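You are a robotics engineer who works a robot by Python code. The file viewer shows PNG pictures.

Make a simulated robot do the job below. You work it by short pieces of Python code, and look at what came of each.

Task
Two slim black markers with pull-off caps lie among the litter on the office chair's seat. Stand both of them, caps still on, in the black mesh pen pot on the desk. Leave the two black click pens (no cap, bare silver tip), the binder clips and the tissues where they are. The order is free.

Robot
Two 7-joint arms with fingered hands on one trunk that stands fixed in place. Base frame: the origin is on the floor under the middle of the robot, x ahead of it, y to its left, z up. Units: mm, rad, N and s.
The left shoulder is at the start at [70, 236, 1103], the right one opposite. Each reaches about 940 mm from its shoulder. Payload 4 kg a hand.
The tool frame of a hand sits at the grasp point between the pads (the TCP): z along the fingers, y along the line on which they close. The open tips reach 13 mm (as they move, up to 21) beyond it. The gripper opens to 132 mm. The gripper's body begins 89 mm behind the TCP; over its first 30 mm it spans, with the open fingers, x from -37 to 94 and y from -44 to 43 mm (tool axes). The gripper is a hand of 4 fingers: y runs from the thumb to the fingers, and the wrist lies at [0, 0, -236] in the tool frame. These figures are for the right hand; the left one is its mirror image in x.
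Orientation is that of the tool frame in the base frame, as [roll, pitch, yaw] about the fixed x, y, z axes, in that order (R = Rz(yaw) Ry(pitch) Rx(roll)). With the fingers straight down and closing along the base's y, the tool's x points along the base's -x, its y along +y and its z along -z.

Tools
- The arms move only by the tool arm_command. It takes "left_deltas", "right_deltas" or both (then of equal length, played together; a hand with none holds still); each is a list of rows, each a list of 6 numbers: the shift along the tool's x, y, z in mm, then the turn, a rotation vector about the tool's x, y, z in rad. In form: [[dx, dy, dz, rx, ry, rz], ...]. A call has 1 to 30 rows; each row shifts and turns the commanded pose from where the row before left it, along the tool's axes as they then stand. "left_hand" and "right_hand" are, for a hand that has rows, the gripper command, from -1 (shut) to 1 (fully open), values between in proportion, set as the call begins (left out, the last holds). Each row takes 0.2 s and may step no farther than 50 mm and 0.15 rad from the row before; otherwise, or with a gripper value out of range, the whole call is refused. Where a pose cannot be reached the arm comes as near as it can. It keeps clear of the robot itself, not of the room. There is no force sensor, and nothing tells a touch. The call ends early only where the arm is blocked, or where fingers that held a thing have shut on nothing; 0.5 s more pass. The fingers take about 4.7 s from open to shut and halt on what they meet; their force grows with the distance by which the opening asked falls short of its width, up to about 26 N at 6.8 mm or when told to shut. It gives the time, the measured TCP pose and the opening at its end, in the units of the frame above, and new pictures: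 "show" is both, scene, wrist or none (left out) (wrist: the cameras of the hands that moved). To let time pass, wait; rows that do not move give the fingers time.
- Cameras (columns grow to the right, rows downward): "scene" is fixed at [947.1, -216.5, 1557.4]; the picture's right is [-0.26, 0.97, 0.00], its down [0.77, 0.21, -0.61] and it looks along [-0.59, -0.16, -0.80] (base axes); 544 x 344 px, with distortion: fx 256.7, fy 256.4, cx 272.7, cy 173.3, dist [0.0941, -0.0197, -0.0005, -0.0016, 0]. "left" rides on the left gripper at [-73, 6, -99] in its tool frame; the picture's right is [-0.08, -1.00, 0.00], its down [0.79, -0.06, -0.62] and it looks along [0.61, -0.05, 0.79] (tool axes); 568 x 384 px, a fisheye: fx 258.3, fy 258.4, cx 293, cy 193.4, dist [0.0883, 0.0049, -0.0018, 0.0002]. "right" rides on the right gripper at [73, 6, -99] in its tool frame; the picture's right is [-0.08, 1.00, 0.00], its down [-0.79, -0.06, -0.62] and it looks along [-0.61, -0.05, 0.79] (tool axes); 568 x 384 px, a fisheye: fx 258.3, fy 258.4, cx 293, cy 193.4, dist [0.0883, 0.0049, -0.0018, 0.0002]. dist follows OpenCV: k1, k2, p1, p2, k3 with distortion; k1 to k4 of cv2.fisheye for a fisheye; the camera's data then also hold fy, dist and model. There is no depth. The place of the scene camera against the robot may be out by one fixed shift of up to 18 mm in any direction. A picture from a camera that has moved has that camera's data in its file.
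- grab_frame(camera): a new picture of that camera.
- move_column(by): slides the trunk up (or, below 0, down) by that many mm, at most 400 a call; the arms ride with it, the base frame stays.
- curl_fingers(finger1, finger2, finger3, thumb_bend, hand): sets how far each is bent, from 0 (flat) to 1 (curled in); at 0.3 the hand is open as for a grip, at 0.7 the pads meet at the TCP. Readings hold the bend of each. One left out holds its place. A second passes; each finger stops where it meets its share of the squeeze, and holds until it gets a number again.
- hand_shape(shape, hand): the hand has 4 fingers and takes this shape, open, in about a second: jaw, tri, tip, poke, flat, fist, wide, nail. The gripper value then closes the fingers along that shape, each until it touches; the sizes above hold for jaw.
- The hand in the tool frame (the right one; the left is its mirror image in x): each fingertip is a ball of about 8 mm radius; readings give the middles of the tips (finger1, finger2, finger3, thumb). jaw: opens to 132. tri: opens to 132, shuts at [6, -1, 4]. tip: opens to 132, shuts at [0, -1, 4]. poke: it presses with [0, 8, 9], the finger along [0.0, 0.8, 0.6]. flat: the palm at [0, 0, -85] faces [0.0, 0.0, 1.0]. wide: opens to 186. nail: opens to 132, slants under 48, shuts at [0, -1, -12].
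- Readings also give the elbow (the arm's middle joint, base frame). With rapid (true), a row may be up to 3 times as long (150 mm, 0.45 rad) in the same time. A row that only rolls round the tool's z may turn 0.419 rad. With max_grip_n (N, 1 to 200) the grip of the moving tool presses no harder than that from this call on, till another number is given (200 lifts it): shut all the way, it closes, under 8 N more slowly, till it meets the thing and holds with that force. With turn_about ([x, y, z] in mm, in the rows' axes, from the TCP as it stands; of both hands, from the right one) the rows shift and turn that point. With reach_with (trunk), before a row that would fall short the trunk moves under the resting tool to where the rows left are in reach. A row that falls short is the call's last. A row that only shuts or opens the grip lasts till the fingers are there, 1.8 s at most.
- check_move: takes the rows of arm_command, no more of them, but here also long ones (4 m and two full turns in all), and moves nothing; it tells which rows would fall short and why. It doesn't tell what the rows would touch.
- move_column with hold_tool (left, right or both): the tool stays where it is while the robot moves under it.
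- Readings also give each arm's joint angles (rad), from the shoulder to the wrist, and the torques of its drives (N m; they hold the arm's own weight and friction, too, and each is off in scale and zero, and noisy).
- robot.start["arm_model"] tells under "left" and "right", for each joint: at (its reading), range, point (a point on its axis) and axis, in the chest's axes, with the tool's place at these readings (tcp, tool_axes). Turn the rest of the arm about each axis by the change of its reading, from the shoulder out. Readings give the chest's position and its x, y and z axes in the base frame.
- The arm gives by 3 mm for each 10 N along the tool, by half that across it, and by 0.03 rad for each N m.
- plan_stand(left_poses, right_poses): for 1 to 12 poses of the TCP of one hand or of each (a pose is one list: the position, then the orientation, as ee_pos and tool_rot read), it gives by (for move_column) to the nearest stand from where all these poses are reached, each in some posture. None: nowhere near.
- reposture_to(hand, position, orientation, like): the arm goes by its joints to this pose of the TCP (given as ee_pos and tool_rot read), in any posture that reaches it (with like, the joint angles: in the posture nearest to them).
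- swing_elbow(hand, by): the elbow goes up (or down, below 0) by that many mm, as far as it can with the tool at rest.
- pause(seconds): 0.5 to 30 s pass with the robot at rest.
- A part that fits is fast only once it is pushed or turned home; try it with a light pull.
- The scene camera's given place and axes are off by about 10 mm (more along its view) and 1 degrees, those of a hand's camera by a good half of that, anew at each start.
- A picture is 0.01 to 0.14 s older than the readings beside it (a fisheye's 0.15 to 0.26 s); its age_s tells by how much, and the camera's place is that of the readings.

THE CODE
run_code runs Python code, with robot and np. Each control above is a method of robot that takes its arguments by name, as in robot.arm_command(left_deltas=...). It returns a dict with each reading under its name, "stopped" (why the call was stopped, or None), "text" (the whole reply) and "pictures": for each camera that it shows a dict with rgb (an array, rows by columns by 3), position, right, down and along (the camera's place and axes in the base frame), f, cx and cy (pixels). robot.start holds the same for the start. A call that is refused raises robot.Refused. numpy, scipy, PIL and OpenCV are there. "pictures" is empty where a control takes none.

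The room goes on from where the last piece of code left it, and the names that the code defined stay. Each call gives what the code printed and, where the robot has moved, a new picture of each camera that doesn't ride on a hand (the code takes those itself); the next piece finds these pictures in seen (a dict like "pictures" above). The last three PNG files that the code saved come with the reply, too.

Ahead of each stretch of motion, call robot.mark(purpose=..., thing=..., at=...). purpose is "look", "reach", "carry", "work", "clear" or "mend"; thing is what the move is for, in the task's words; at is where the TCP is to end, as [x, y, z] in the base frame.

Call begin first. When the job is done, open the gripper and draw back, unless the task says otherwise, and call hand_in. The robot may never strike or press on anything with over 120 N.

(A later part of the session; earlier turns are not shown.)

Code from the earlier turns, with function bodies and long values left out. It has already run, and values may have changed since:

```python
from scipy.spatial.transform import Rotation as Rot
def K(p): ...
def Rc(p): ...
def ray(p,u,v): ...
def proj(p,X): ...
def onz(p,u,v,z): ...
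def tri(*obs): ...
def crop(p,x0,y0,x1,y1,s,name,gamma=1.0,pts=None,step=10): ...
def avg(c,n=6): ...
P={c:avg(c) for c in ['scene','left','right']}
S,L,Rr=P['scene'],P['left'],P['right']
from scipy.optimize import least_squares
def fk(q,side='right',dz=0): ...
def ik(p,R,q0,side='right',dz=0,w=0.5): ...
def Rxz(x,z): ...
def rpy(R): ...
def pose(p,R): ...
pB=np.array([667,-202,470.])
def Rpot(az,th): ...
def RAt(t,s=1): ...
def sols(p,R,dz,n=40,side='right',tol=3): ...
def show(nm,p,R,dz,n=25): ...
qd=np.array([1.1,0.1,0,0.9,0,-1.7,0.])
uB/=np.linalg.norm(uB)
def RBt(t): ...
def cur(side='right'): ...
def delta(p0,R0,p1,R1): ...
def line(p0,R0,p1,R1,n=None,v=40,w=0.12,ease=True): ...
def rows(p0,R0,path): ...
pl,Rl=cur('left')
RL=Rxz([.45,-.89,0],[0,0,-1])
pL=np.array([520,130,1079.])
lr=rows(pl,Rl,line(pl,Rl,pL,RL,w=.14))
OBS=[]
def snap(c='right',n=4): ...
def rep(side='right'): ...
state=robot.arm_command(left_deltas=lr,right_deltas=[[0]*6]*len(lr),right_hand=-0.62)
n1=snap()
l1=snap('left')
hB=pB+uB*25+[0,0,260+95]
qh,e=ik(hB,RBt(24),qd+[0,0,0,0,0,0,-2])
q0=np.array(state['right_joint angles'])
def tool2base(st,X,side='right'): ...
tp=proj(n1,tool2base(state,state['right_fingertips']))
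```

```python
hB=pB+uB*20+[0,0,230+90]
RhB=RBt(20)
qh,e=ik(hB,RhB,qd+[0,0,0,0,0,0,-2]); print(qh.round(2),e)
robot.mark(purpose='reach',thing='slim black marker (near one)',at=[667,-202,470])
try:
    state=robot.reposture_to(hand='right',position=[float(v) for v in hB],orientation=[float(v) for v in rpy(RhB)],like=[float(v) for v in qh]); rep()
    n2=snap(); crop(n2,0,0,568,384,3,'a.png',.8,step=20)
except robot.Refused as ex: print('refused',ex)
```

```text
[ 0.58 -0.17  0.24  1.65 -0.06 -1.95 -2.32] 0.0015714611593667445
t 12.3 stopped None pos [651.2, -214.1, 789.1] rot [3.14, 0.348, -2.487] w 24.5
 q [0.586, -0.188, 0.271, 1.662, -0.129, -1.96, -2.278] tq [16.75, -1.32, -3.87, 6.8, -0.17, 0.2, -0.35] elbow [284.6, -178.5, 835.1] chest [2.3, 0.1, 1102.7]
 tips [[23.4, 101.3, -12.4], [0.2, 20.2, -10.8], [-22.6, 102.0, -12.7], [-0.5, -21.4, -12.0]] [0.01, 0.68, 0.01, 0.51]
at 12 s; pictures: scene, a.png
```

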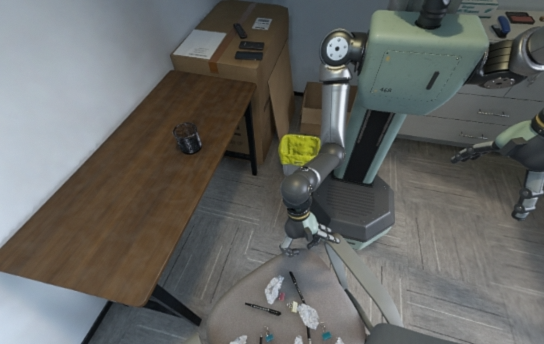

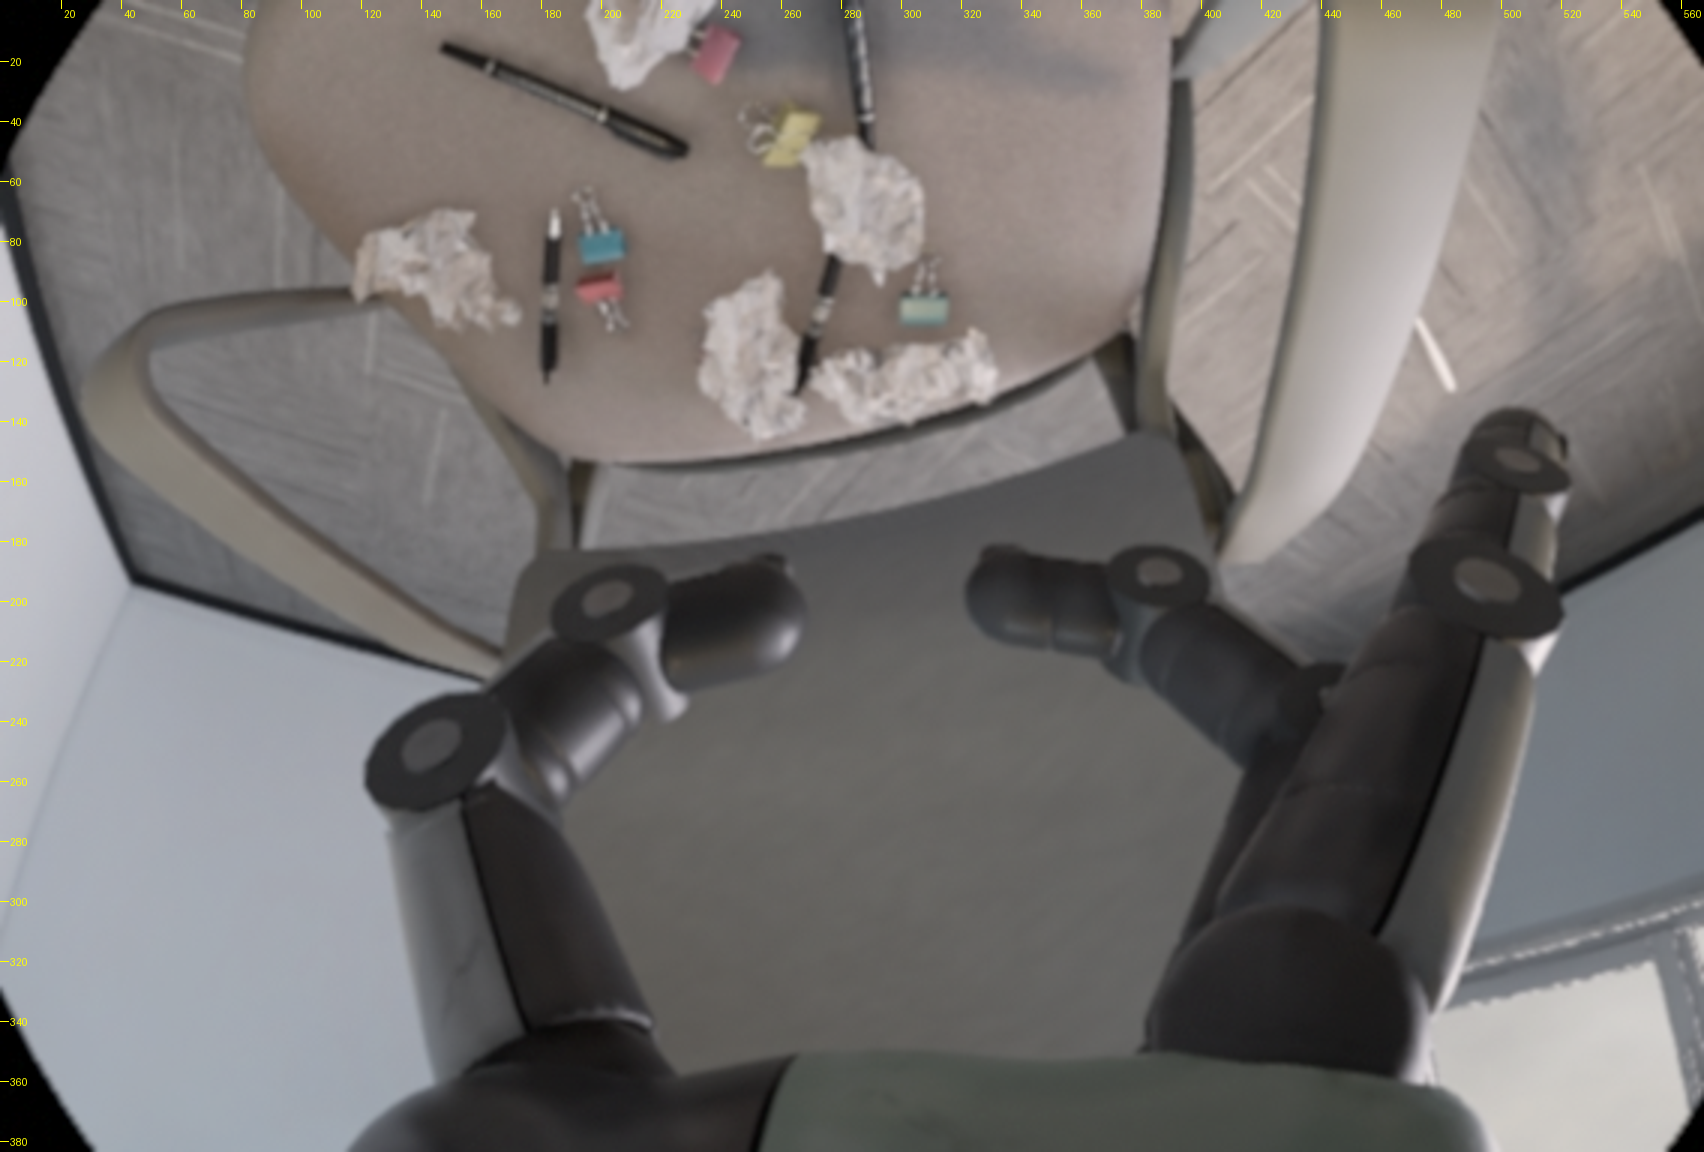

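```python
def plane(p,a,b):
    o,d1=ray(p,*a);_,d2=ray(p,*b);n=np.cross(d1,d2);return o,n/np.linalg.norm(n)
def hit(p,uv,pl):
    o,d=ray(p,*uv);return o+d*((pl[0]-o)@pl[1])/(d@pl[1])
pl_=plane(l1,(245,153),(330,132))
nB=np.array([-.61,.79,0]); mn=1e9
for uv in [(439,1),(435,50),(428,100)]:
    X=hit(n2,uv,pl_); print(X.round(),((X-pB)@nB).round()); mn=min(mn,(X-pB)@nB)
if mn>135:
    state=robot.move_column(by=-230); rep()
    n3=snap(); l3=snap('left'); s3=snap('scene')
    crop(n3,0,0,568,384,3,'a.png',.8,step=20); crop(l3,0,0,568,384,3,'b.png',.8,step=20)
```

```text
[ 544. -126.  623.] 135.0
[577. -89. 625.] 144.0
[621. -42. 627.] 154.0
t 15.7 stopped None pos [651.1, -214.5, 560.9] rot [3.14, 0.348, -2.487] w 24.5
 q [0.585, -0.18, 0.257, 1.66, -0.099, -1.958, -2.297] tq [17.44, -0.89, -3.29, 6.99, -0.09, 0.15, -0.32] elbow [286.4, -182.6, 604.3] chest [3.4, 0.4, 873.8]
 tips [[23.4, 101.3, -12.4], [0.2, 20.2, -10.8], [-22.6, 102.0, -12.7], [-0.5, -21.4, -12.0]] [0.01, 0.68, 0.01, 0.51]
at 16 s; pictures: scene, a.png, b.png
```

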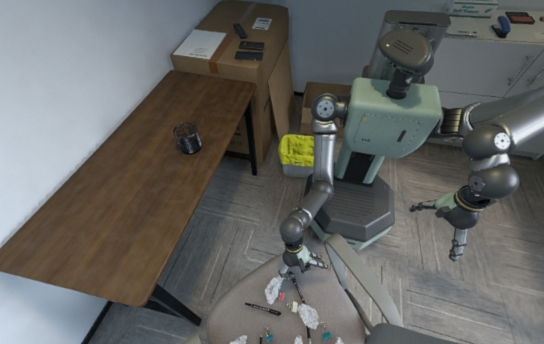

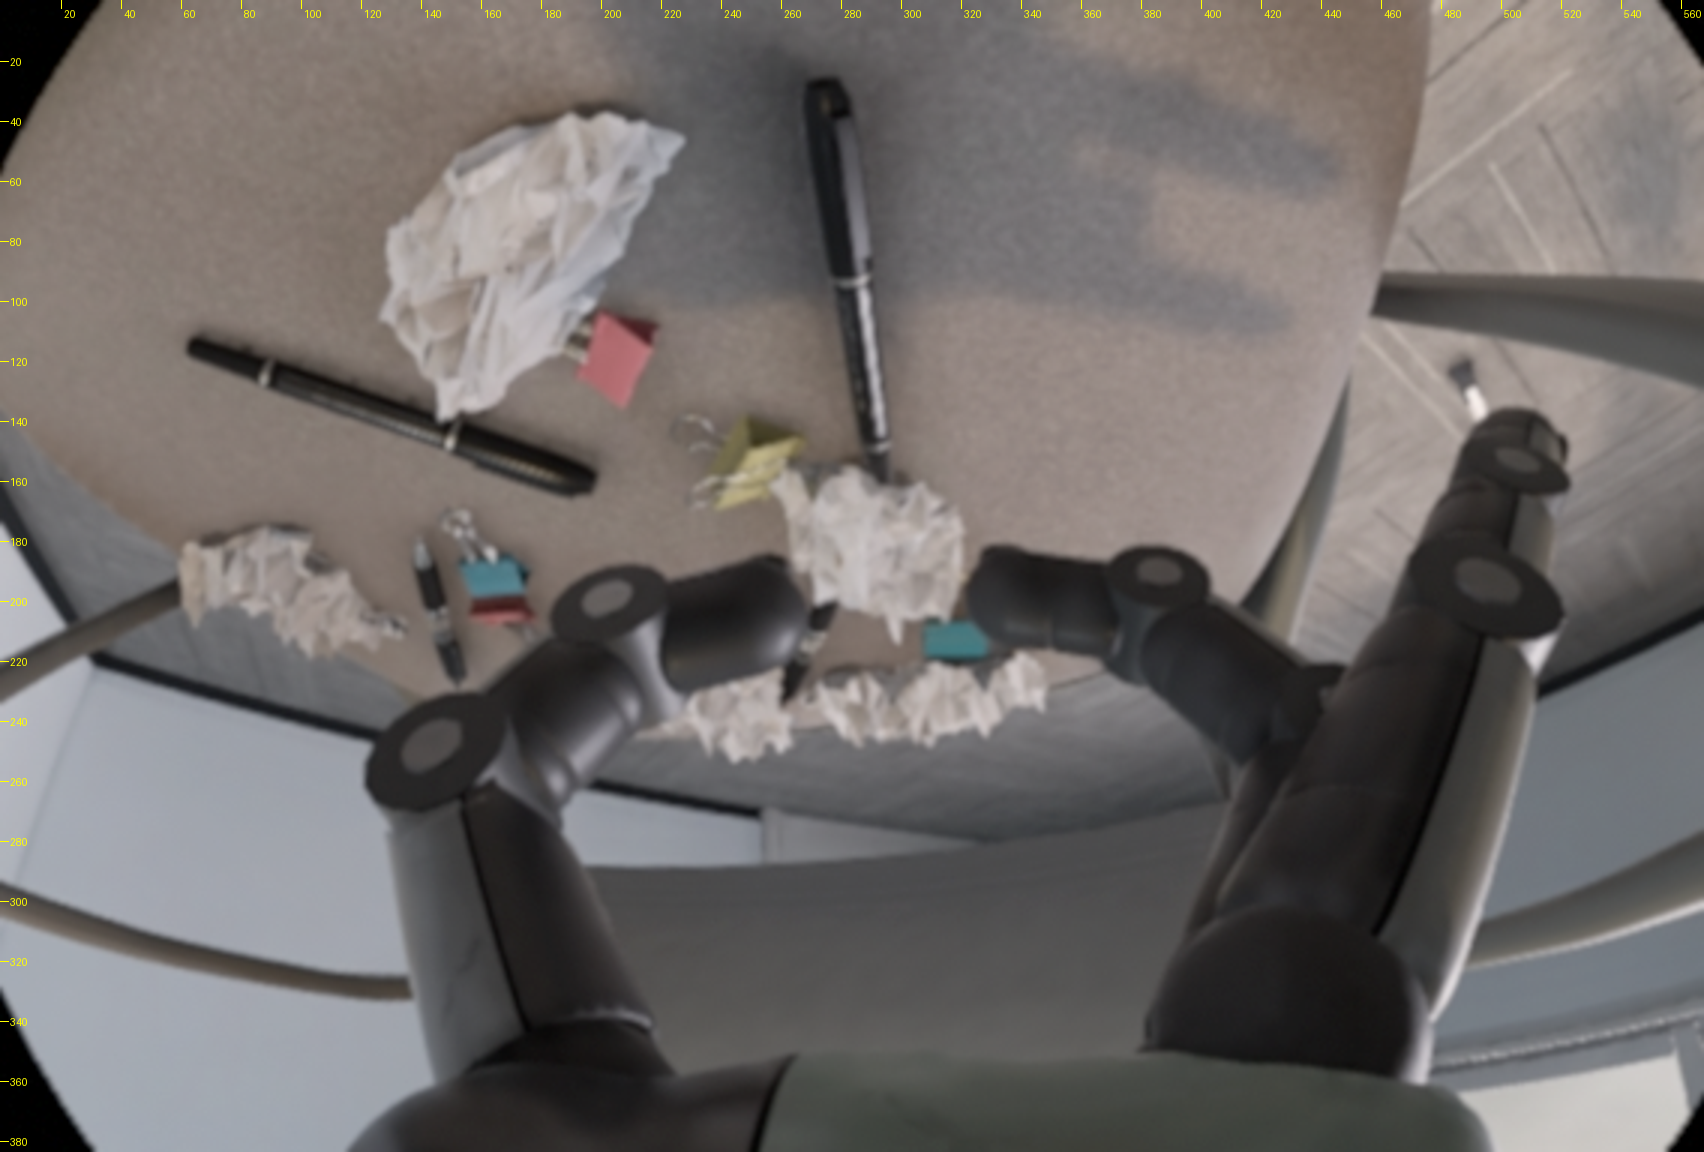

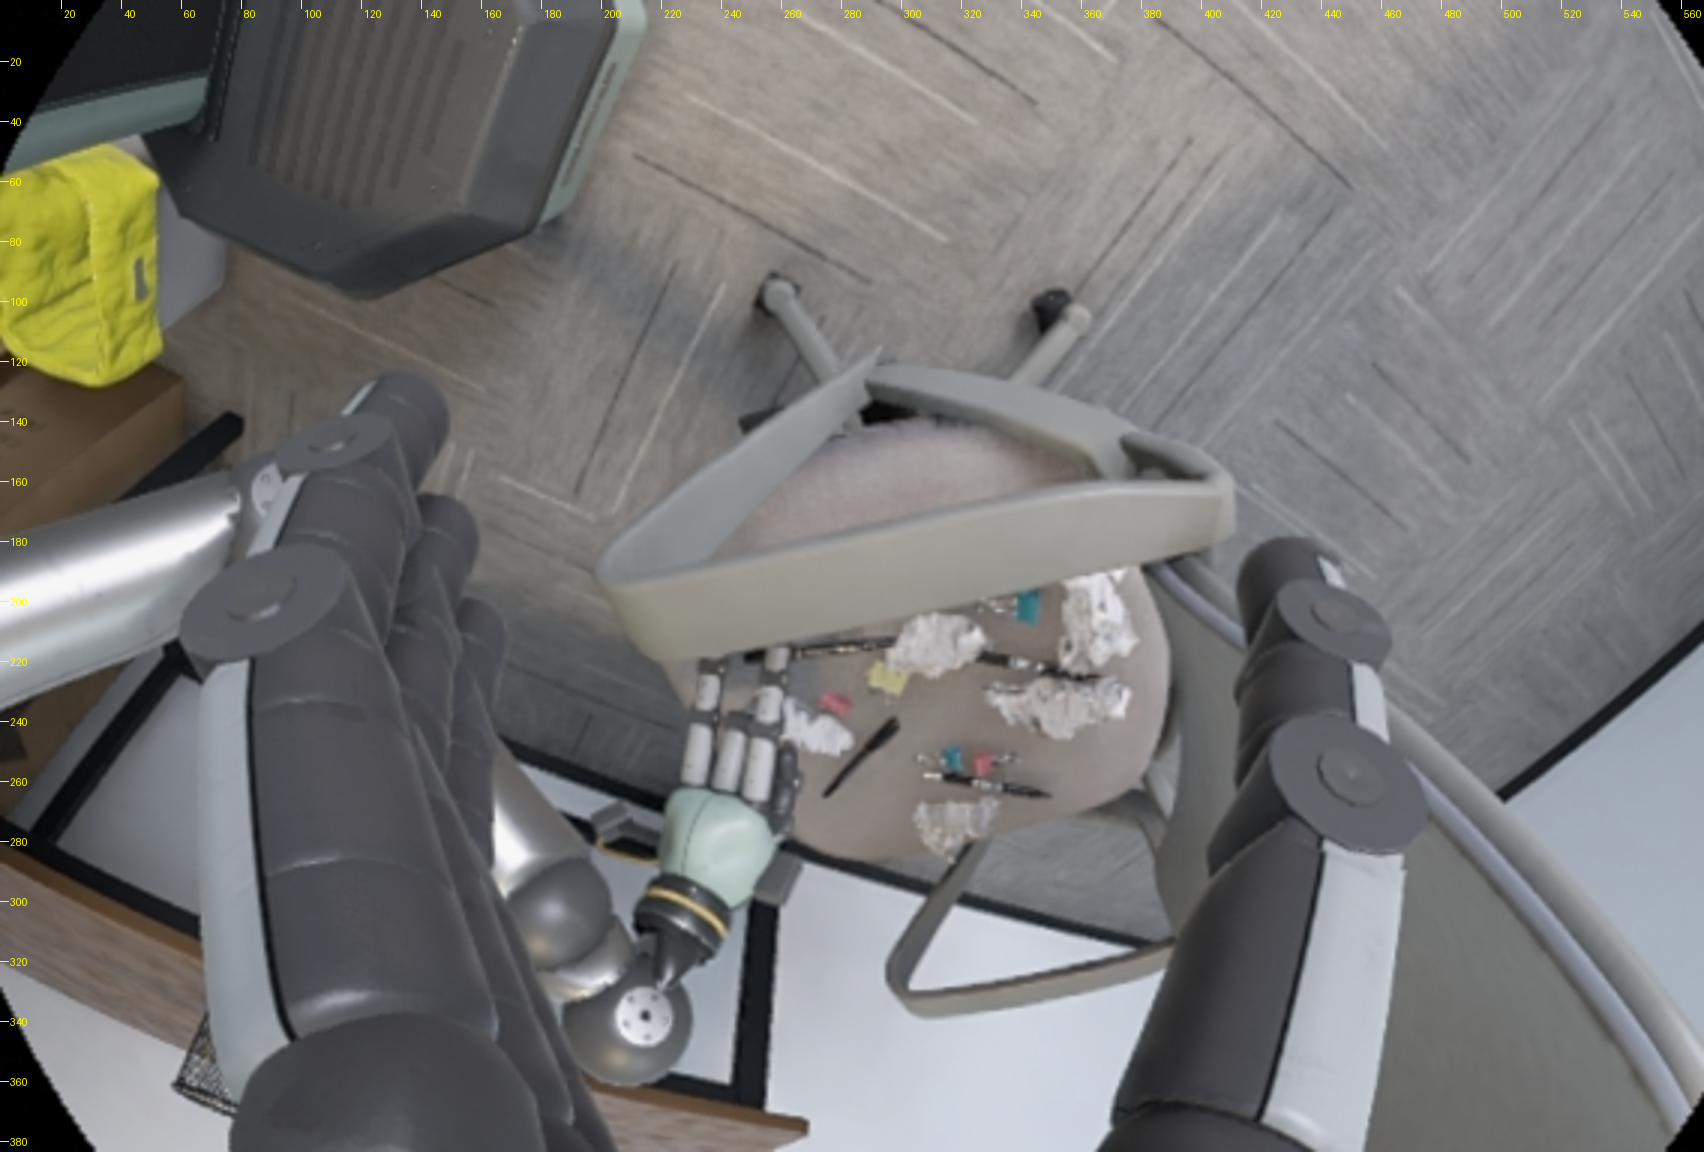

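```python
crop(n2,135,0,335,135,8,'a.png',.8); crop(n3,50,15,340,235,6,'b.png',.8); crop(l3,240,190,380,280,10,'c.png',.9)
```

```text
at 16 s; pictures: a.png, b.png, c.png
```

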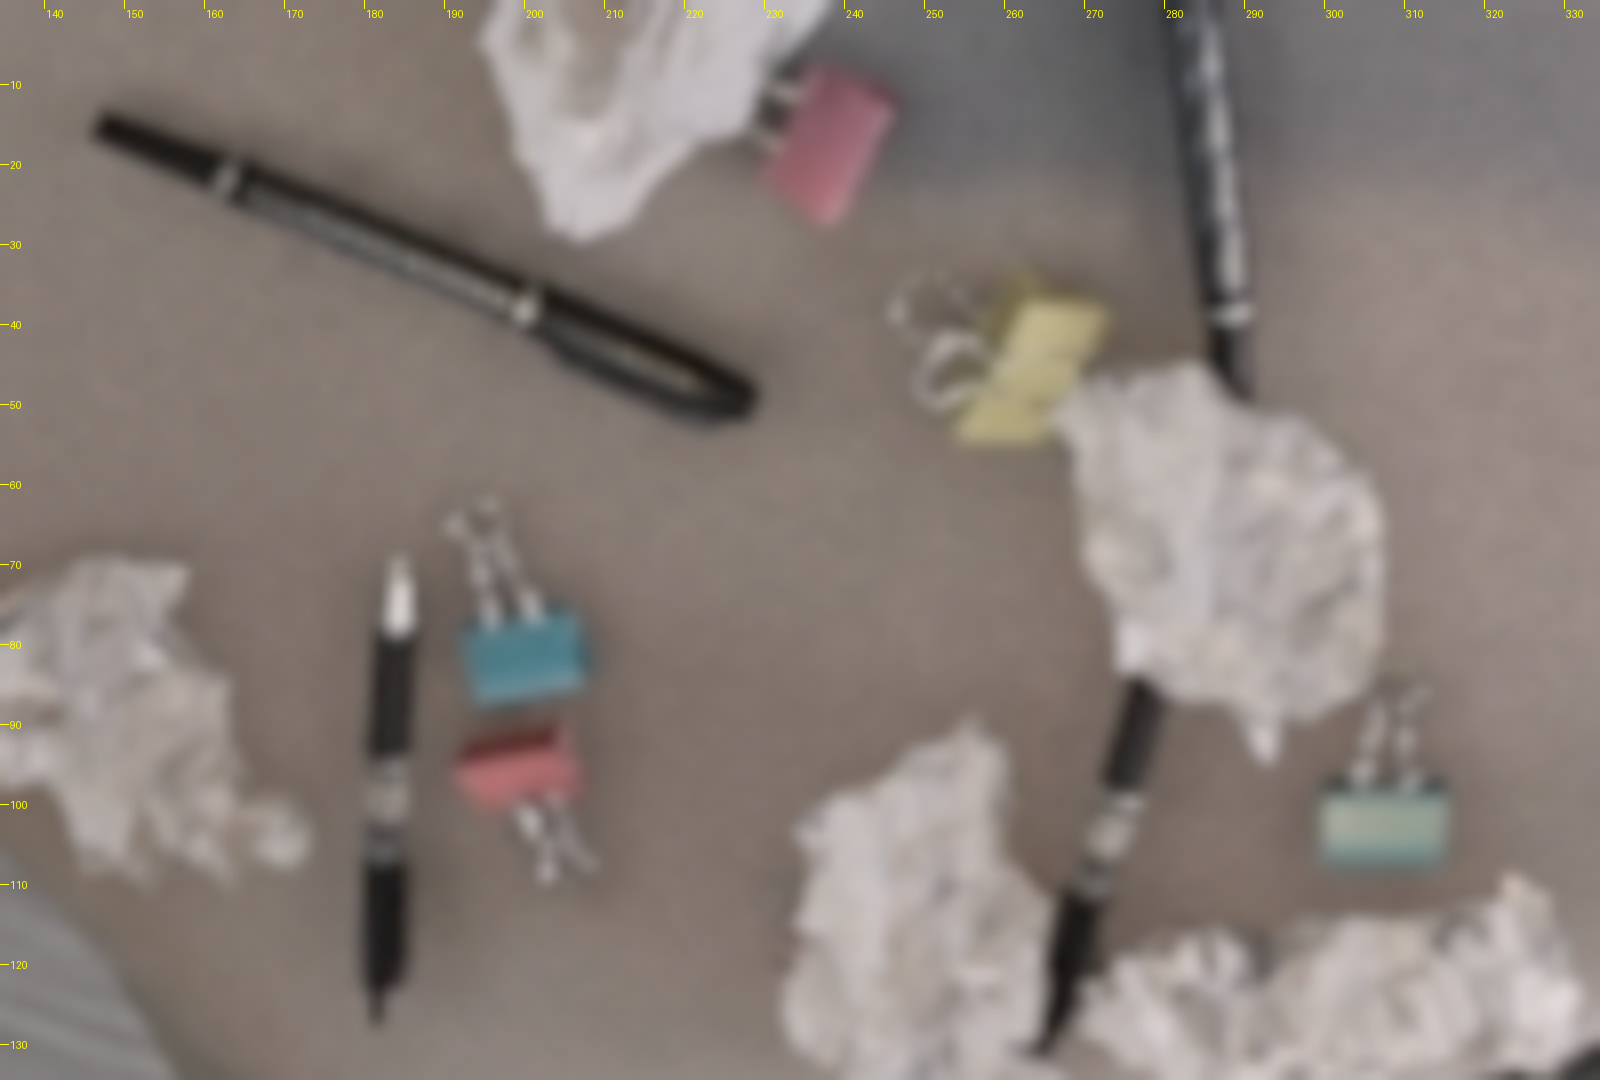

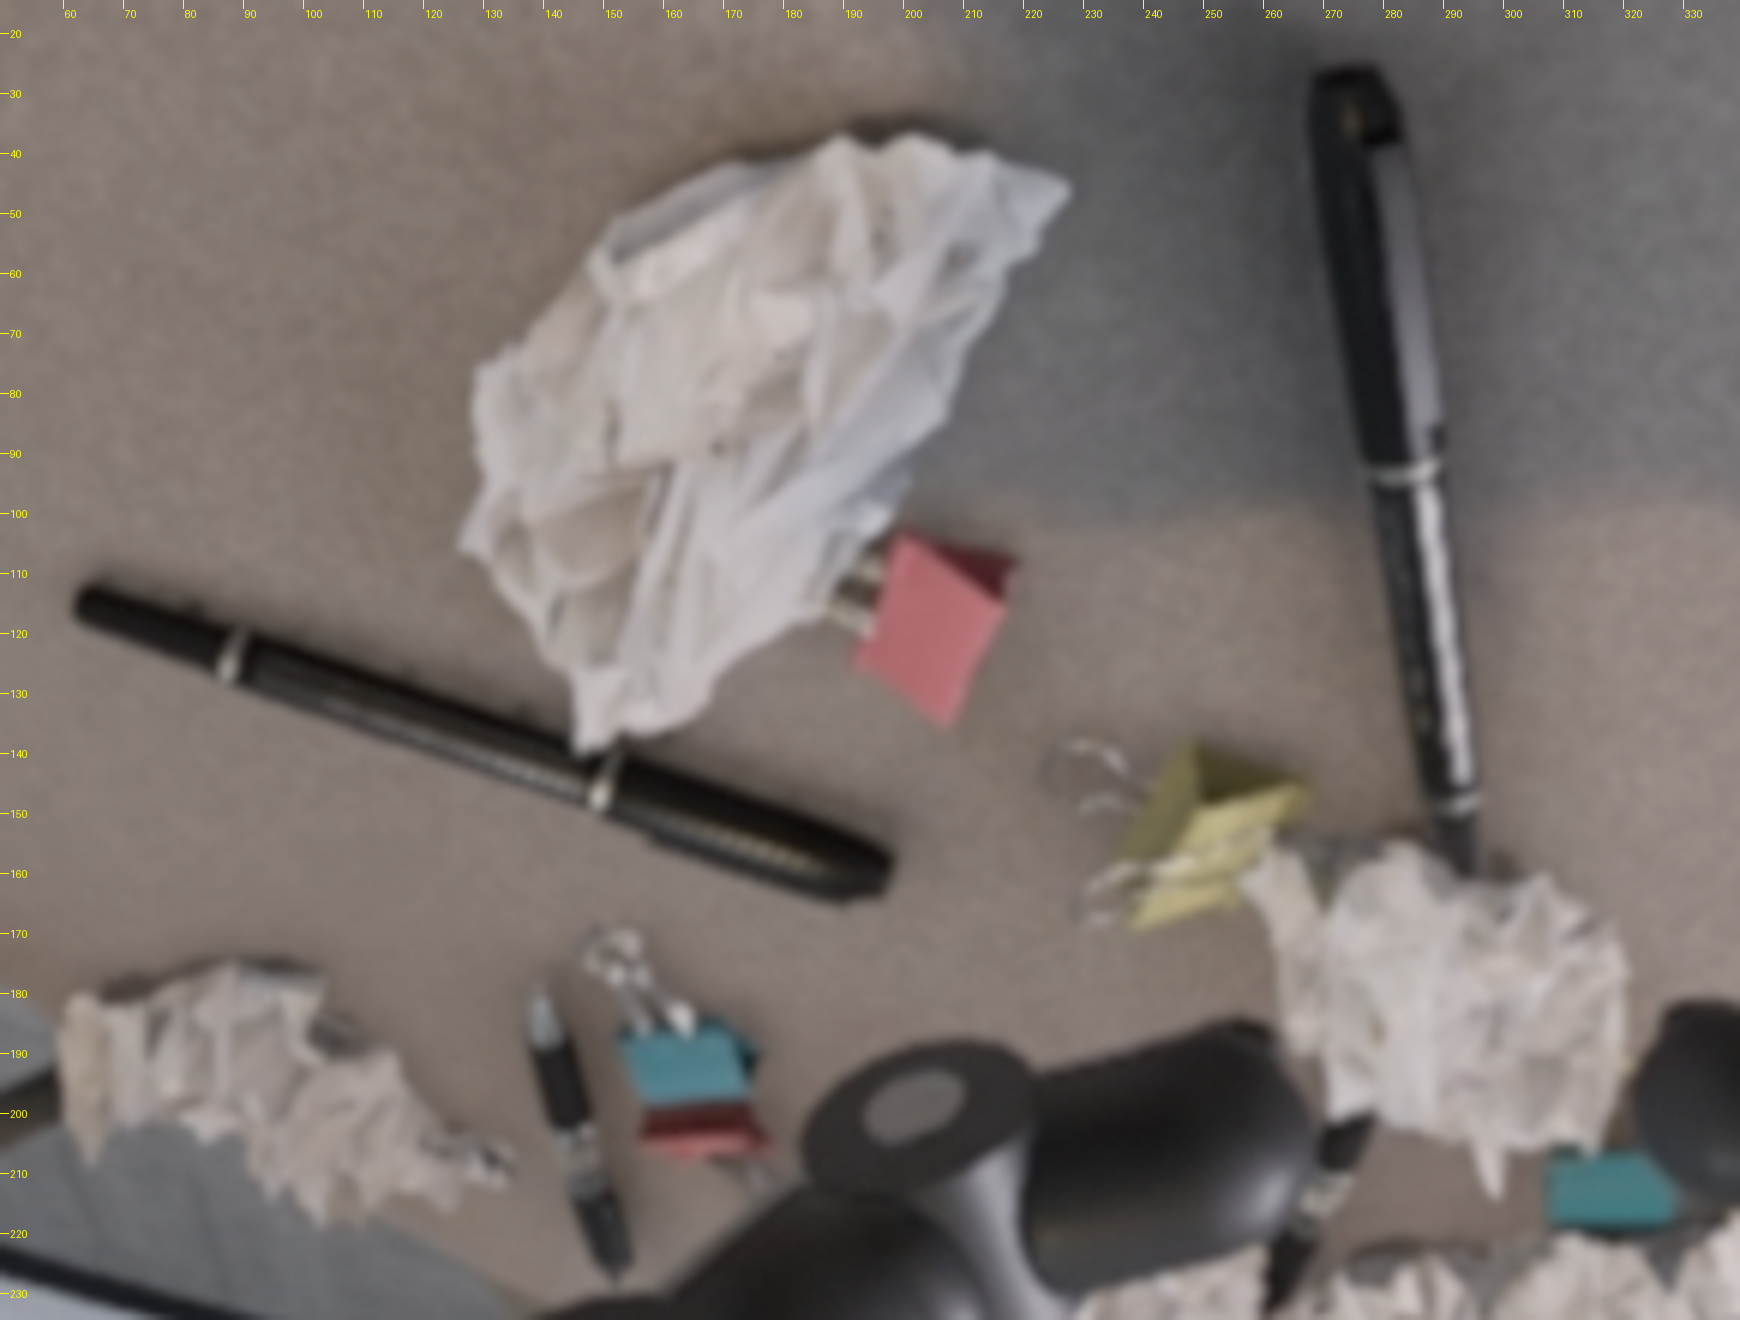

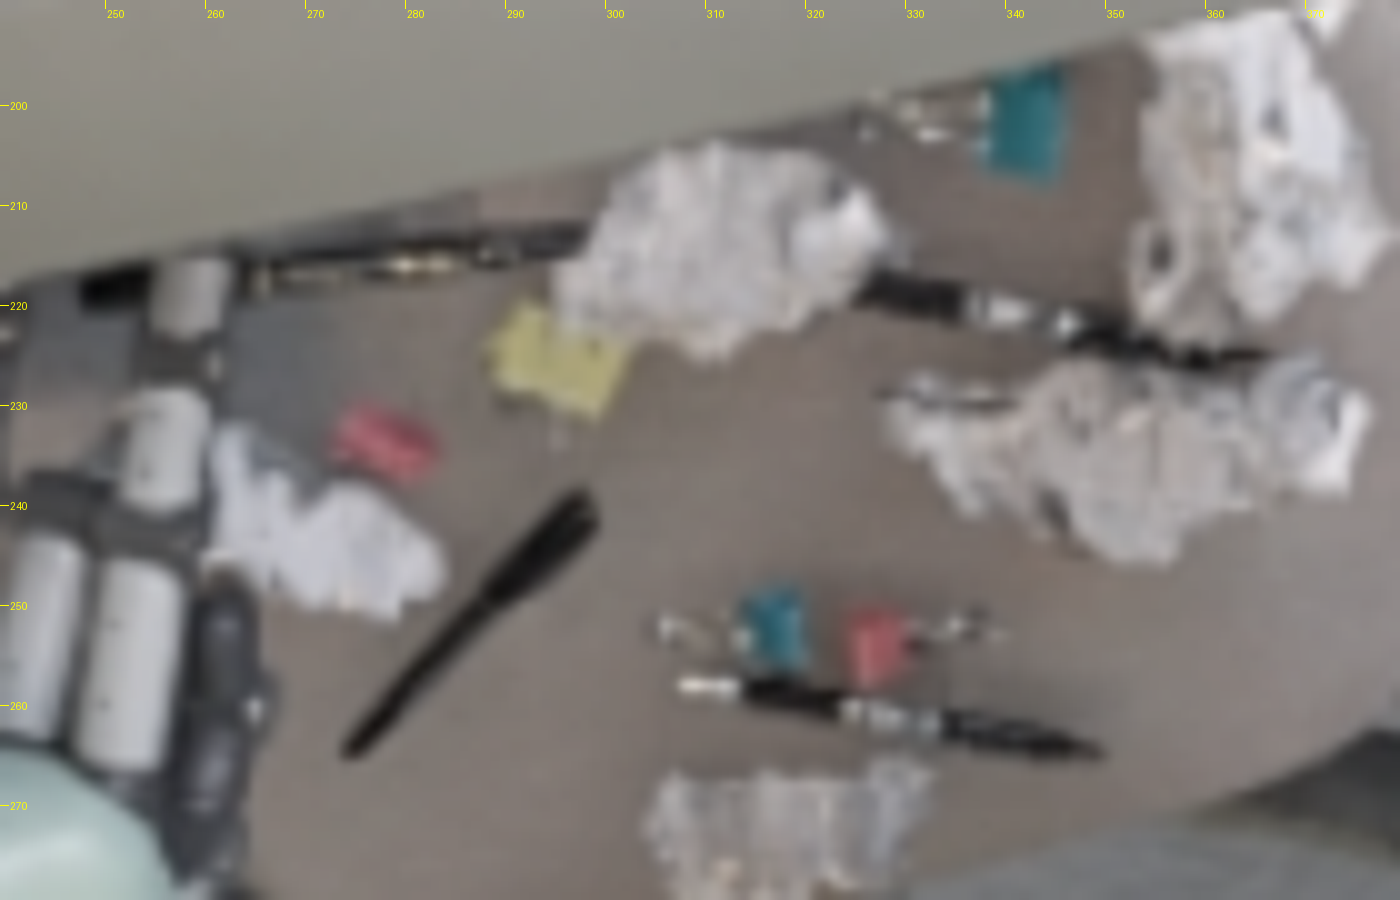

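```python
tp=proj(Rr,tool2base(robot.start,robot.start['right_fingertips'])); print(tp)
crop(Rr,130,110,480,230,5,'a.png',.55,pts=tp)
crop(n1,335,110,465,210,10,'b.png',.9)
tp=proj(l1,tool2base(l1['state'],l1['state']['left_fingertips'],'left')); print(tp)
crop(l1,100,110,470,230,5,'c.png',.7,pts=tp)
```

```text
[[446.79682769 129.86686264]
 [436.33848039 170.0169264 ]
 [426.74188639 205.83064043]
 [155.06558138 190.10285718]]
[[138.95807911 130.44211528]
 [149.27815437 171.59400068]
 [159.63647983 203.71099308]
 [432.95957048 191.19105366]]
at 16 s; pictures: a.png, b.png, c.png
```

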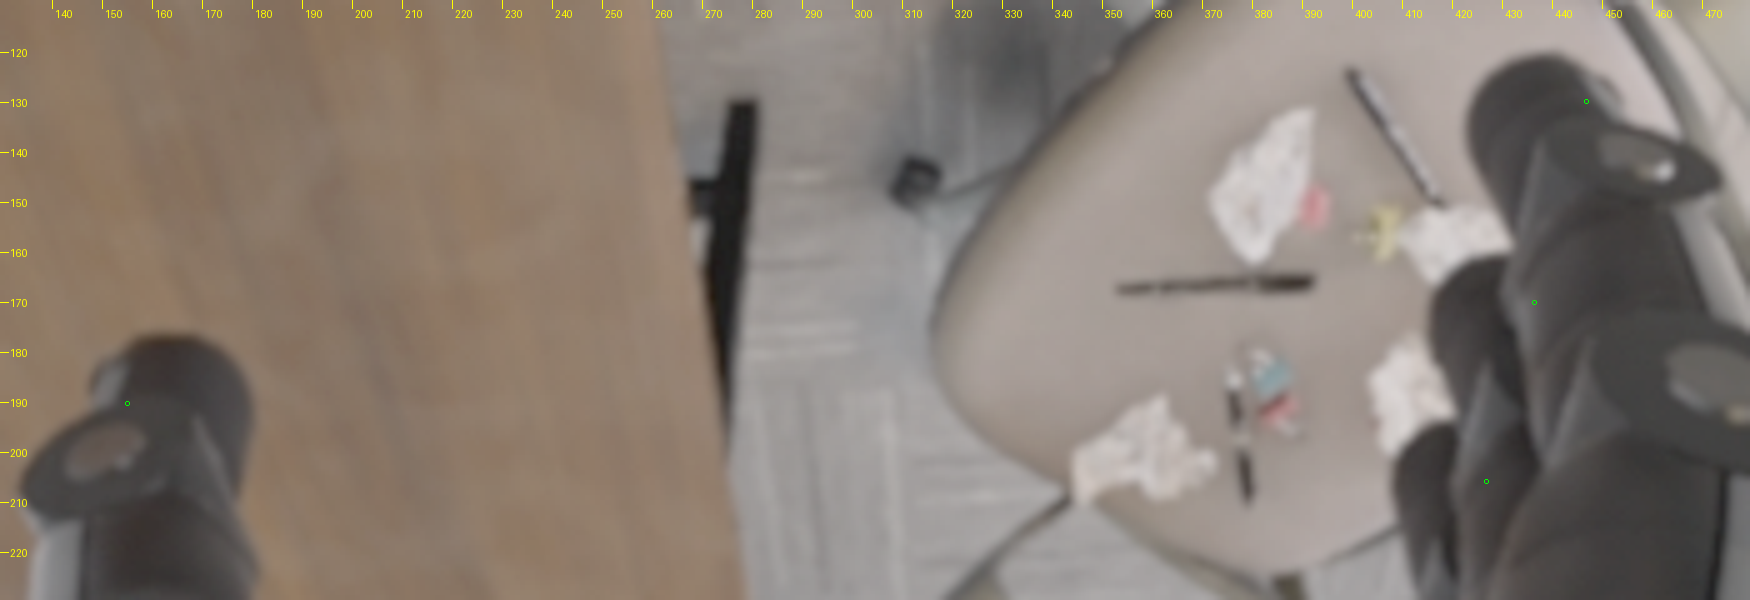

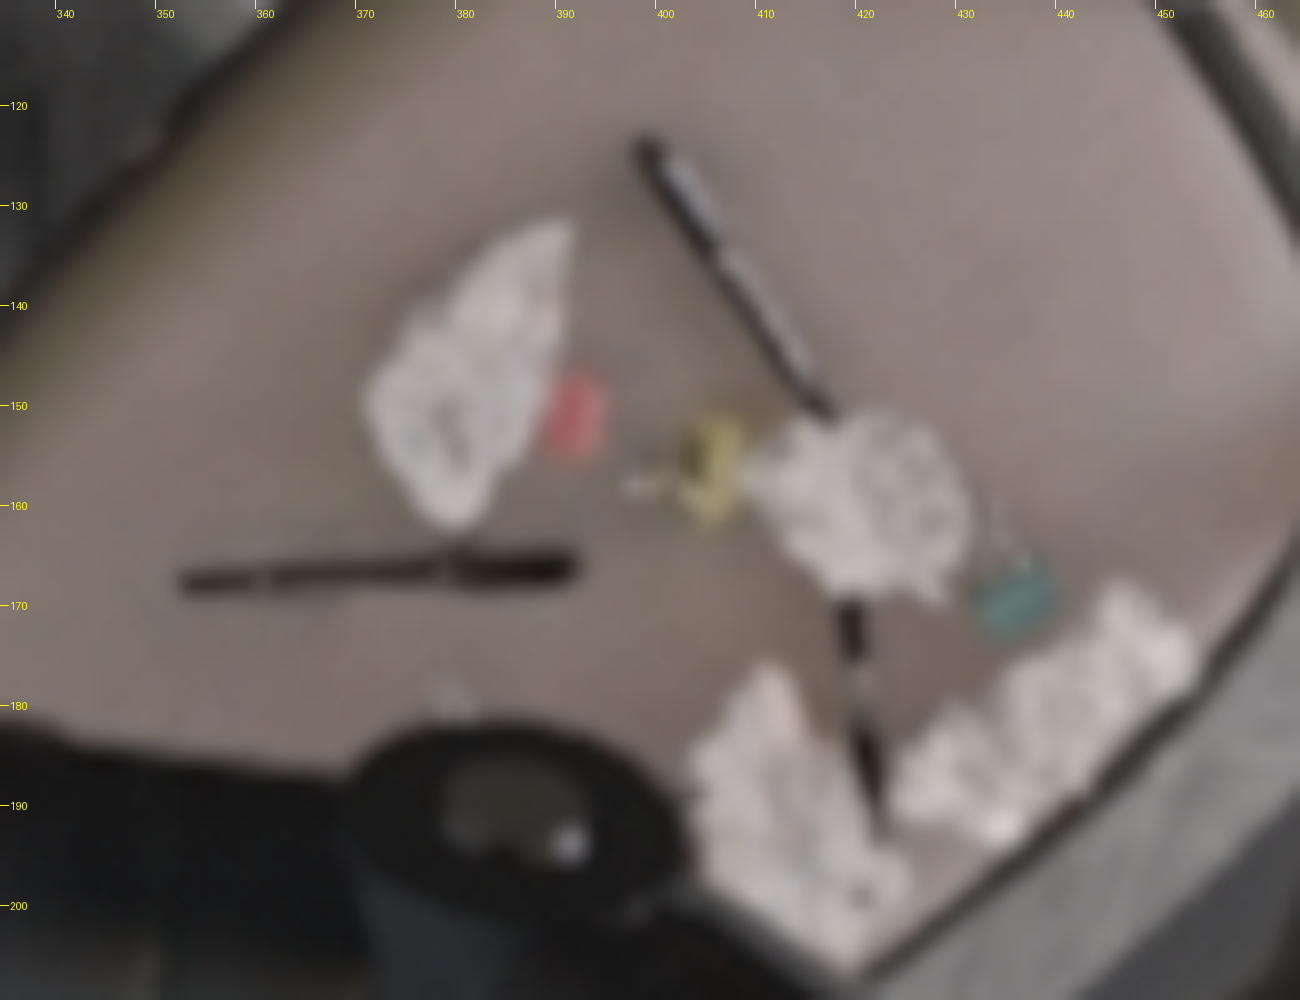

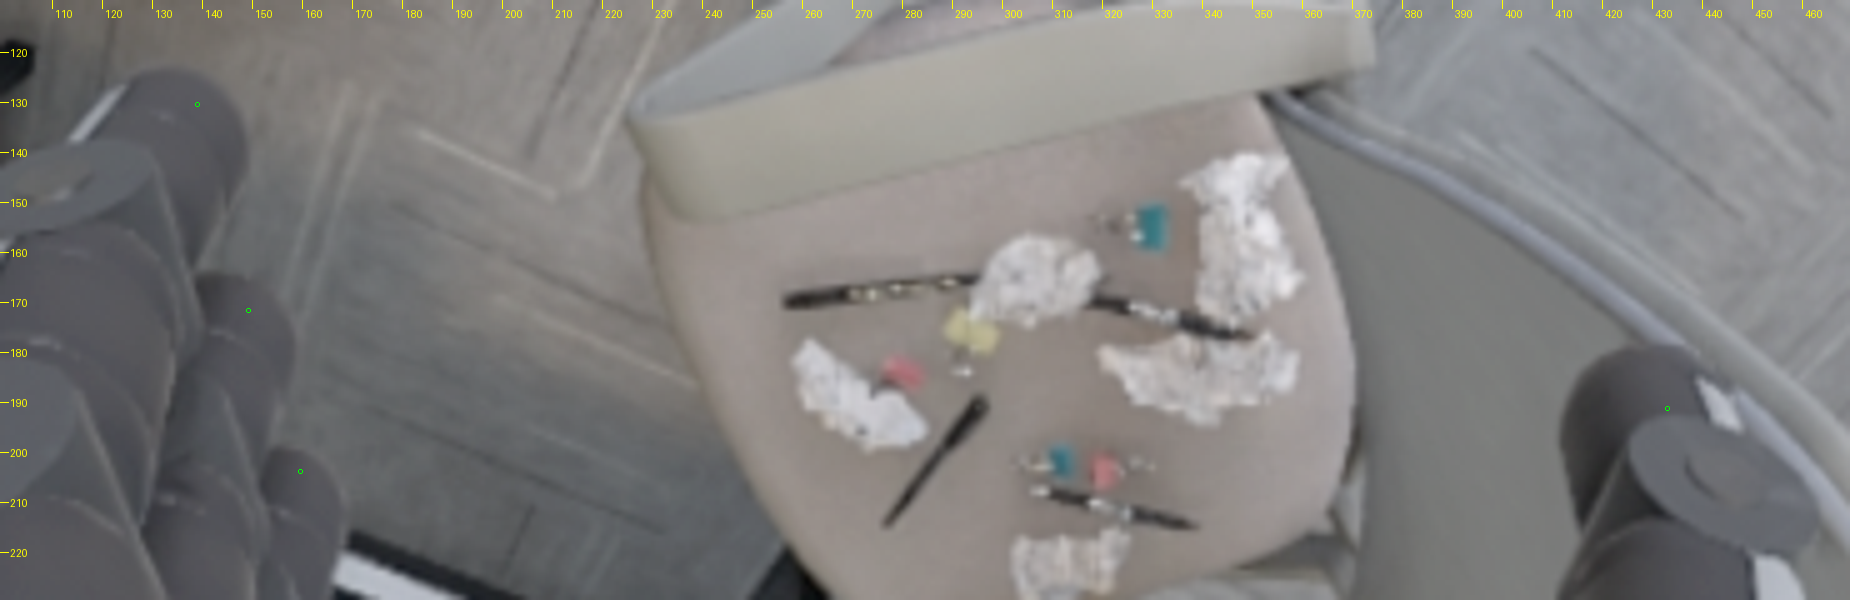

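```python
def cz(x0,y0,s): return lambda X,Y:(x0+X/s-.5,y0+Y/s-.5)
S['cam']='scene';L['cam']='left';Rr['cam']='right'
PIC=dict(S=S,L=L,Rr=Rr,n1=n1,n2=n2,n3=n3,l1=l1,l3=l3)
fS=cz(200,240,9);fR=cz(320,100,9);f1=cz(335,110,10);f2=cz(135,0,8);f3=cz(50,15,6);g1=cz(215,90,8);g3=cz(240,190,10)
FE={
'Atail':dict(S=fS(406,572),Rr=fR(298,612),n1=f1(180,585),n2=f2(97,124),n3=f3(78,601),l1=g1(494,1002),l3=g3(345,754)),
'Acap':dict(S=fS(731,662),Rr=fR(659,596),n1=f1(578,565),n2=f2(757,400),n3=f3(890,872),l1=g1(652,797),l3=g3(585,497)),
'Aring1':dict(S=fS(470,592),Rr=fR(372,607),n1=f1(263,580),n2=f2(228,180),n3=f3(234,655)),
'Aring2':dict(S=fS(617,631),Rr=fR(546,599),n1=f1(450,569),n2=f2(528,305),n3=f3(606,780)),
'Bcap':dict(S=fS(810,284),Rr=fR(716,212),n1=f1(641,138),n3=f3(1343,72),l1=g1(334,645),l3=g3(80,294),L=(367.8,30)),
'Bring2':dict(S=fS(859,391),n3=f3(1403,468),l1=g1(446,630),l3=g3(262,279)),
'Bring1':dict(S=fS(925,535),n2=f2(1229,312),n3=f3(1456,798),l1=g1(602,612),l3=g3(488,252)),
'red':dict(S=fS(736,510),Rr=fR(657,462),n1=f1(576,417),n2=f2(830,146),n3=f3(938,620),l1=g1(525,755),l3=g3(386,443)),
'teal1':dict(S=fS(626,882),Rr=fR(581,767),n2=f2(526,658),n3=f3(688,1062),l1=g1(779,899),l3=g3(775,627)),
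'teal2':dict(S=fS(1140,863),n1=f1(1017,601),n2=f2(1384,822),n3=f3(1613,1188),l1=g1(923,525),l3=g3(1028,122)),
'pen1grip':dict(S=fS(551,872),Rr=fR(513,790),n2=f2(396,638),n3=f3(550,1043),l1=g1(759,949),l3=g3(742,688)),
'pen1end':dict(Rr=fR(539,1000),n2=f2(376,1024),l1=g1(998,1004),l3=g3(1105,755)),
'rim':dict(S=(184.3,129.7),Rr=(137.7,36.3),L=(550.2,227.5)),
'bot':dict(S=(189.8,145.5),Rr=(165,31),L=(530.3,204.7)),
}
jt=[[23,74,5],[0,74,5],[-23,74,5],[0,-75.5,4]]
TIPS=[('Rr',jt[i],uv,1.2) for i,uv in enumerate([(438.5,135.5),(430,175),(422,207.5),(163.3,192.8)])]
TIPS+=[('n1',[0,20.2,-11.3],(337.8,199.3),1.2),('n1',[0,-21.4,-11.8],(249,205),1.2)]
TIPS+=[('l1',np.array(jt[i])*[-1,1,1],uv,1.2) for i,uv in enumerate([(133.5,138.5),(144,178.5),(155,212.5),(429,196)])]
def corr(p,m):
    R=Rc(p); q=dict(p); q['position']=p['position']+R@m[:3]; R2=R@Rot.from_rotvec(m[3:]).as_matrix()
    q['right'],q['down'],q['along']=R2.T; return q
def BA(verbose=True):
    global MT,PT,CP
    cams=['scene','left','right'];pn=list(PIC);fn=list(FE)
    X0=np.array([tri(*[(PIC[k],*uv) for k,uv in FE[f].items()])[0] for f in fn])
    def un(x):
        m={c:x[6*i:6*i+6]*[1,1,1,.001,.001,.001] for i,c in enumerate(cams)}
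        e={k:x[18+6*i:24+6*i]*[1,1,1,.001,.001,.001] for i,k in enumerate(pn)}
        return m,e,x[18+6*len(pn):].reshape(-1,3)
    def f(x):
        m,e,X=un(x); r=[]
        for k in pn:
            cp=corr(PIC[k],m[PIC[k]['cam']]+e[k]); idx=[i for i,n in enumerate(fn) if k in FE[n]]
            if idx: r+=list((proj(cp,X[idx])-np.array([FE[fn[i]][k] for i in idx])).ravel()/.6)
            r+=list(e[k]/[.4,.4,.4,.0015,.0015,.0015])
        for k,t,uv,s in TIPS:
            p=PIC[k]; r+=list((proj(corr(p,m[p['cam']]),tool2base(p['state'],t,p['cam']))[0]-uv)/s)
        for c in cams: r+=list(m[c]/(np.array([12,12,12,.015,.015,.015])*(1 if c=='scene' else .5)))
        return np.array(r)
    s=least_squares(f,np.r_[np.zeros(18+6*len(pn)),X0.ravel()],loss='soft_l1')
    MT,e,X=un(s.x); PT=dict(zip(fn,X)); CP={k:corr(PIC[k],MT[PIC[k]['cam']]+e[k]) for k in pn}
    sd=np.sqrt(np.diag(np.linalg.inv(s.jac.T@s.jac)))[18+6*len(pn):].reshape(-1,3)
    print('cost',s.cost,len(s.fun)); 
    for c in cams: print(c,MT[c].round(4))
    for i,n in enumerate(fn): print(n,X[i].round(1),sd[i].round(1),{k:round(float(np.linalg.norm(proj(CP[k],X[i])[0]-uv)),1) for k,uv in FE[n].items()})
BA()
for a,b in [('Atail','Acap'),('Aring1','Aring2'),('Aring2','Acap'),('Bring1','Bring2'),('Bring2','Bcap')]: print(a,b,np.linalg.norm(PT[a]-PT[b]))
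```

```text
cost 23.91988946207145 236
scene [-4.8188e+00 -3.2450e-01  1.4428e+01 -4.0000e-03 -2.5000e-03  1.6200e-02]
left [ 6.9630e-01 -3.3497e+00  1.0586e+00  1.9000e-03  7.6000e-03  1.1000e-02]
right [ 1.6419e+00 -6.4100e-01 -7.6972e+00  9.2000e-03 -1.3900e-02 -1.2000e-03]
Atail [ 770.3 -388.3  468.5] [1.6 1.4 1.5] {'S': 0.1, 'Rr': 0.4, 'n1': 0.1, 'n2': 0.2, 'n3': 0.1, 'l1': 0.4, 'l3': 0.2}
Acap [ 770.  -250.3  468.8] [1.6 1.1 1.5] {'S': 0.3, 'Rr': 0.6, 'n1': 0.3, 'n2': 0.7, 'n3': 0.1, 'l1': 0.3, 'l3': 0.4}
Aring1 [ 770.7 -361.1  468.5] [1.7 1.3 1.6] {'S': 0.3, 'Rr': 0.2, 'n1': 0.3, 'n2': 0.2, 'n3': 0.2}
Aring2 [ 769.8 -298.3  469.7] [1.8 1.2 1.7] {'S': 0.3, 'Rr': 0.8, 'n1': 0.6, 'n2': 0.3, 'n3': 0.3}
Bcap [ 618.6 -248.9  470.1] [1.  0.8 1.7] {'S': 0.1, 'Rr': 0.5, 'n1': 0.6, 'n3': 0.2, 'l1': 0.1, 'l3': 0.1, 'L': 0.3}
Bring2 [ 656.7 -218.5  473.2] [1.2 1.  1.7] {'S': 0.3, 'n3': 0.2, 'l1': 0.7, 'l3': 0.4}
Bring1 [ 704.6 -180.5  472. ] [1.3 1.1 1.5] {'S': 0.2, 'n2': 0.5, 'n3': 0.1, 'l1': 0.2, 'l3': 1.8}
red [ 714.5 -259.7  467.5] [1.4 1.  1.6] {'S': 0.1, 'Rr': 0.3, 'n1': 0.4, 'n2': 0.5, 'n3': 0.3, 'l1': 0.2, 'l3': 0.3}
teal1 [ 849.6 -271.7  468.9] [1.7 1.3 1.6] {'S': 0.1, 'Rr': 0.1, 'n2': 0.1, 'n3': 0.1, 'l1': 0.2, 'l3': 0.1}
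teal2 [793.9 -82.2 469.4] [1.3 1.3 1.5] {'S': 0.2, 'n1': 0.1, 'n2': 0.7, 'n3': 0.3, 'l1': 0.2, 'l3': 0.3}
pen1grip [ 856.2 -299.6  470.4] [1.9 1.4 1.7] {'S': 1.0, 'Rr': 0.3, 'n2': 0.1, 'n3': 0.1, 'l1': 0.4, 'l3': 0.2}
pen1end [ 975.9 -273.5  468.5] [2.9 1.9 2.9] {'Rr': 0.9, 'n2': 0.1, 'l1': 0.1, 'l3': 0.6}
rim [ 298.7 -753.2  839.1] [1.7 2.5 3.3] {'S': 0.1, 'Rr': 0.2, 'L': 0.4}
bot [ 298.6 -756.6  746. ] [1.9 2.5 3.6] {'S': 0.4, 'Rr': 0.1, 'L': 0.1}
Atail Acap 138.03003324313505
Aring1 Aring2 62.78693357475404
Aring2 Acap 48.03752529746099
Bring1 Bring2 61.18393743208567
Bring2 Bcap 48.79798031287923
at 16 s; pictures: none, as the robot has not moved
```

```python
def go(path,hand=None,check=True,**kw):
    global state,CMD
    rr=rows(*CMD,path)
    if check:
        t=robot.check_move(right_deltas=rr)['text'].split('\n')[0]
        if 'every row' not in t: print('NOT MOVED',t); return False
    if hand is not None: kw['right_hand']=hand
    state=robot.arm_command(right_deltas=rr,**kw); CMD=(np.array(path[-1][0],float),path[-1][1])
    p,R=cur(); rep(); print(' err',(p-CMD[0]).round(1),Rot.from_matrix(R@CMD[1].T).as_rotvec().round(3)); return True
CMD=cur()
uB=PT['Bcap']-PT['Bring1'];uB[2]=0;uB/=np.linalg.norm(uB)
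gB=PT['Bring2']-12*uB
RgB=RBt(0); nB=RgB[:,1]
tgt=np.r_[gB[:2],486.]+0.0*nB
go(line(*CMD,tgt,RgB,n=6))
n4=snap(); crop(n4,0,0,568,384,3,'a.png',.8,step=20)
c4=corr(n4,MT['right']); crop(n4,190,60,390,260,7,'b.png',.7,pts=proj(c4,list(PT.values())[:12]))
```

```text
t 17.3 stopped None pos [665.0, -211.3, 486.5] rot [-3.136, -0.002, -2.472] w 24.5
 q [0.696, -0.04, 0.012, 1.234, -0.12, -1.929, -2.112] tq [19.67, -1.49, -0.94, 8.7, 0.09, -0.09, -0.38] elbow [314.0, -220.6, 627.5] chest [3.7, 0.4, 873.8]
 tips [[23.4, 101.3, -12.4], [0.2, 20.2, -10.8], [-22.6, 102.0, -12.7], [-0.5, -21.4, -12.0]] [0.01, 0.68, 0.01, 0.51]
 err [-1.1 -0.3  0.5] [-0.006 -0.002 -0.002]
at 17 s; pictures: scene, a.png, b.png
```

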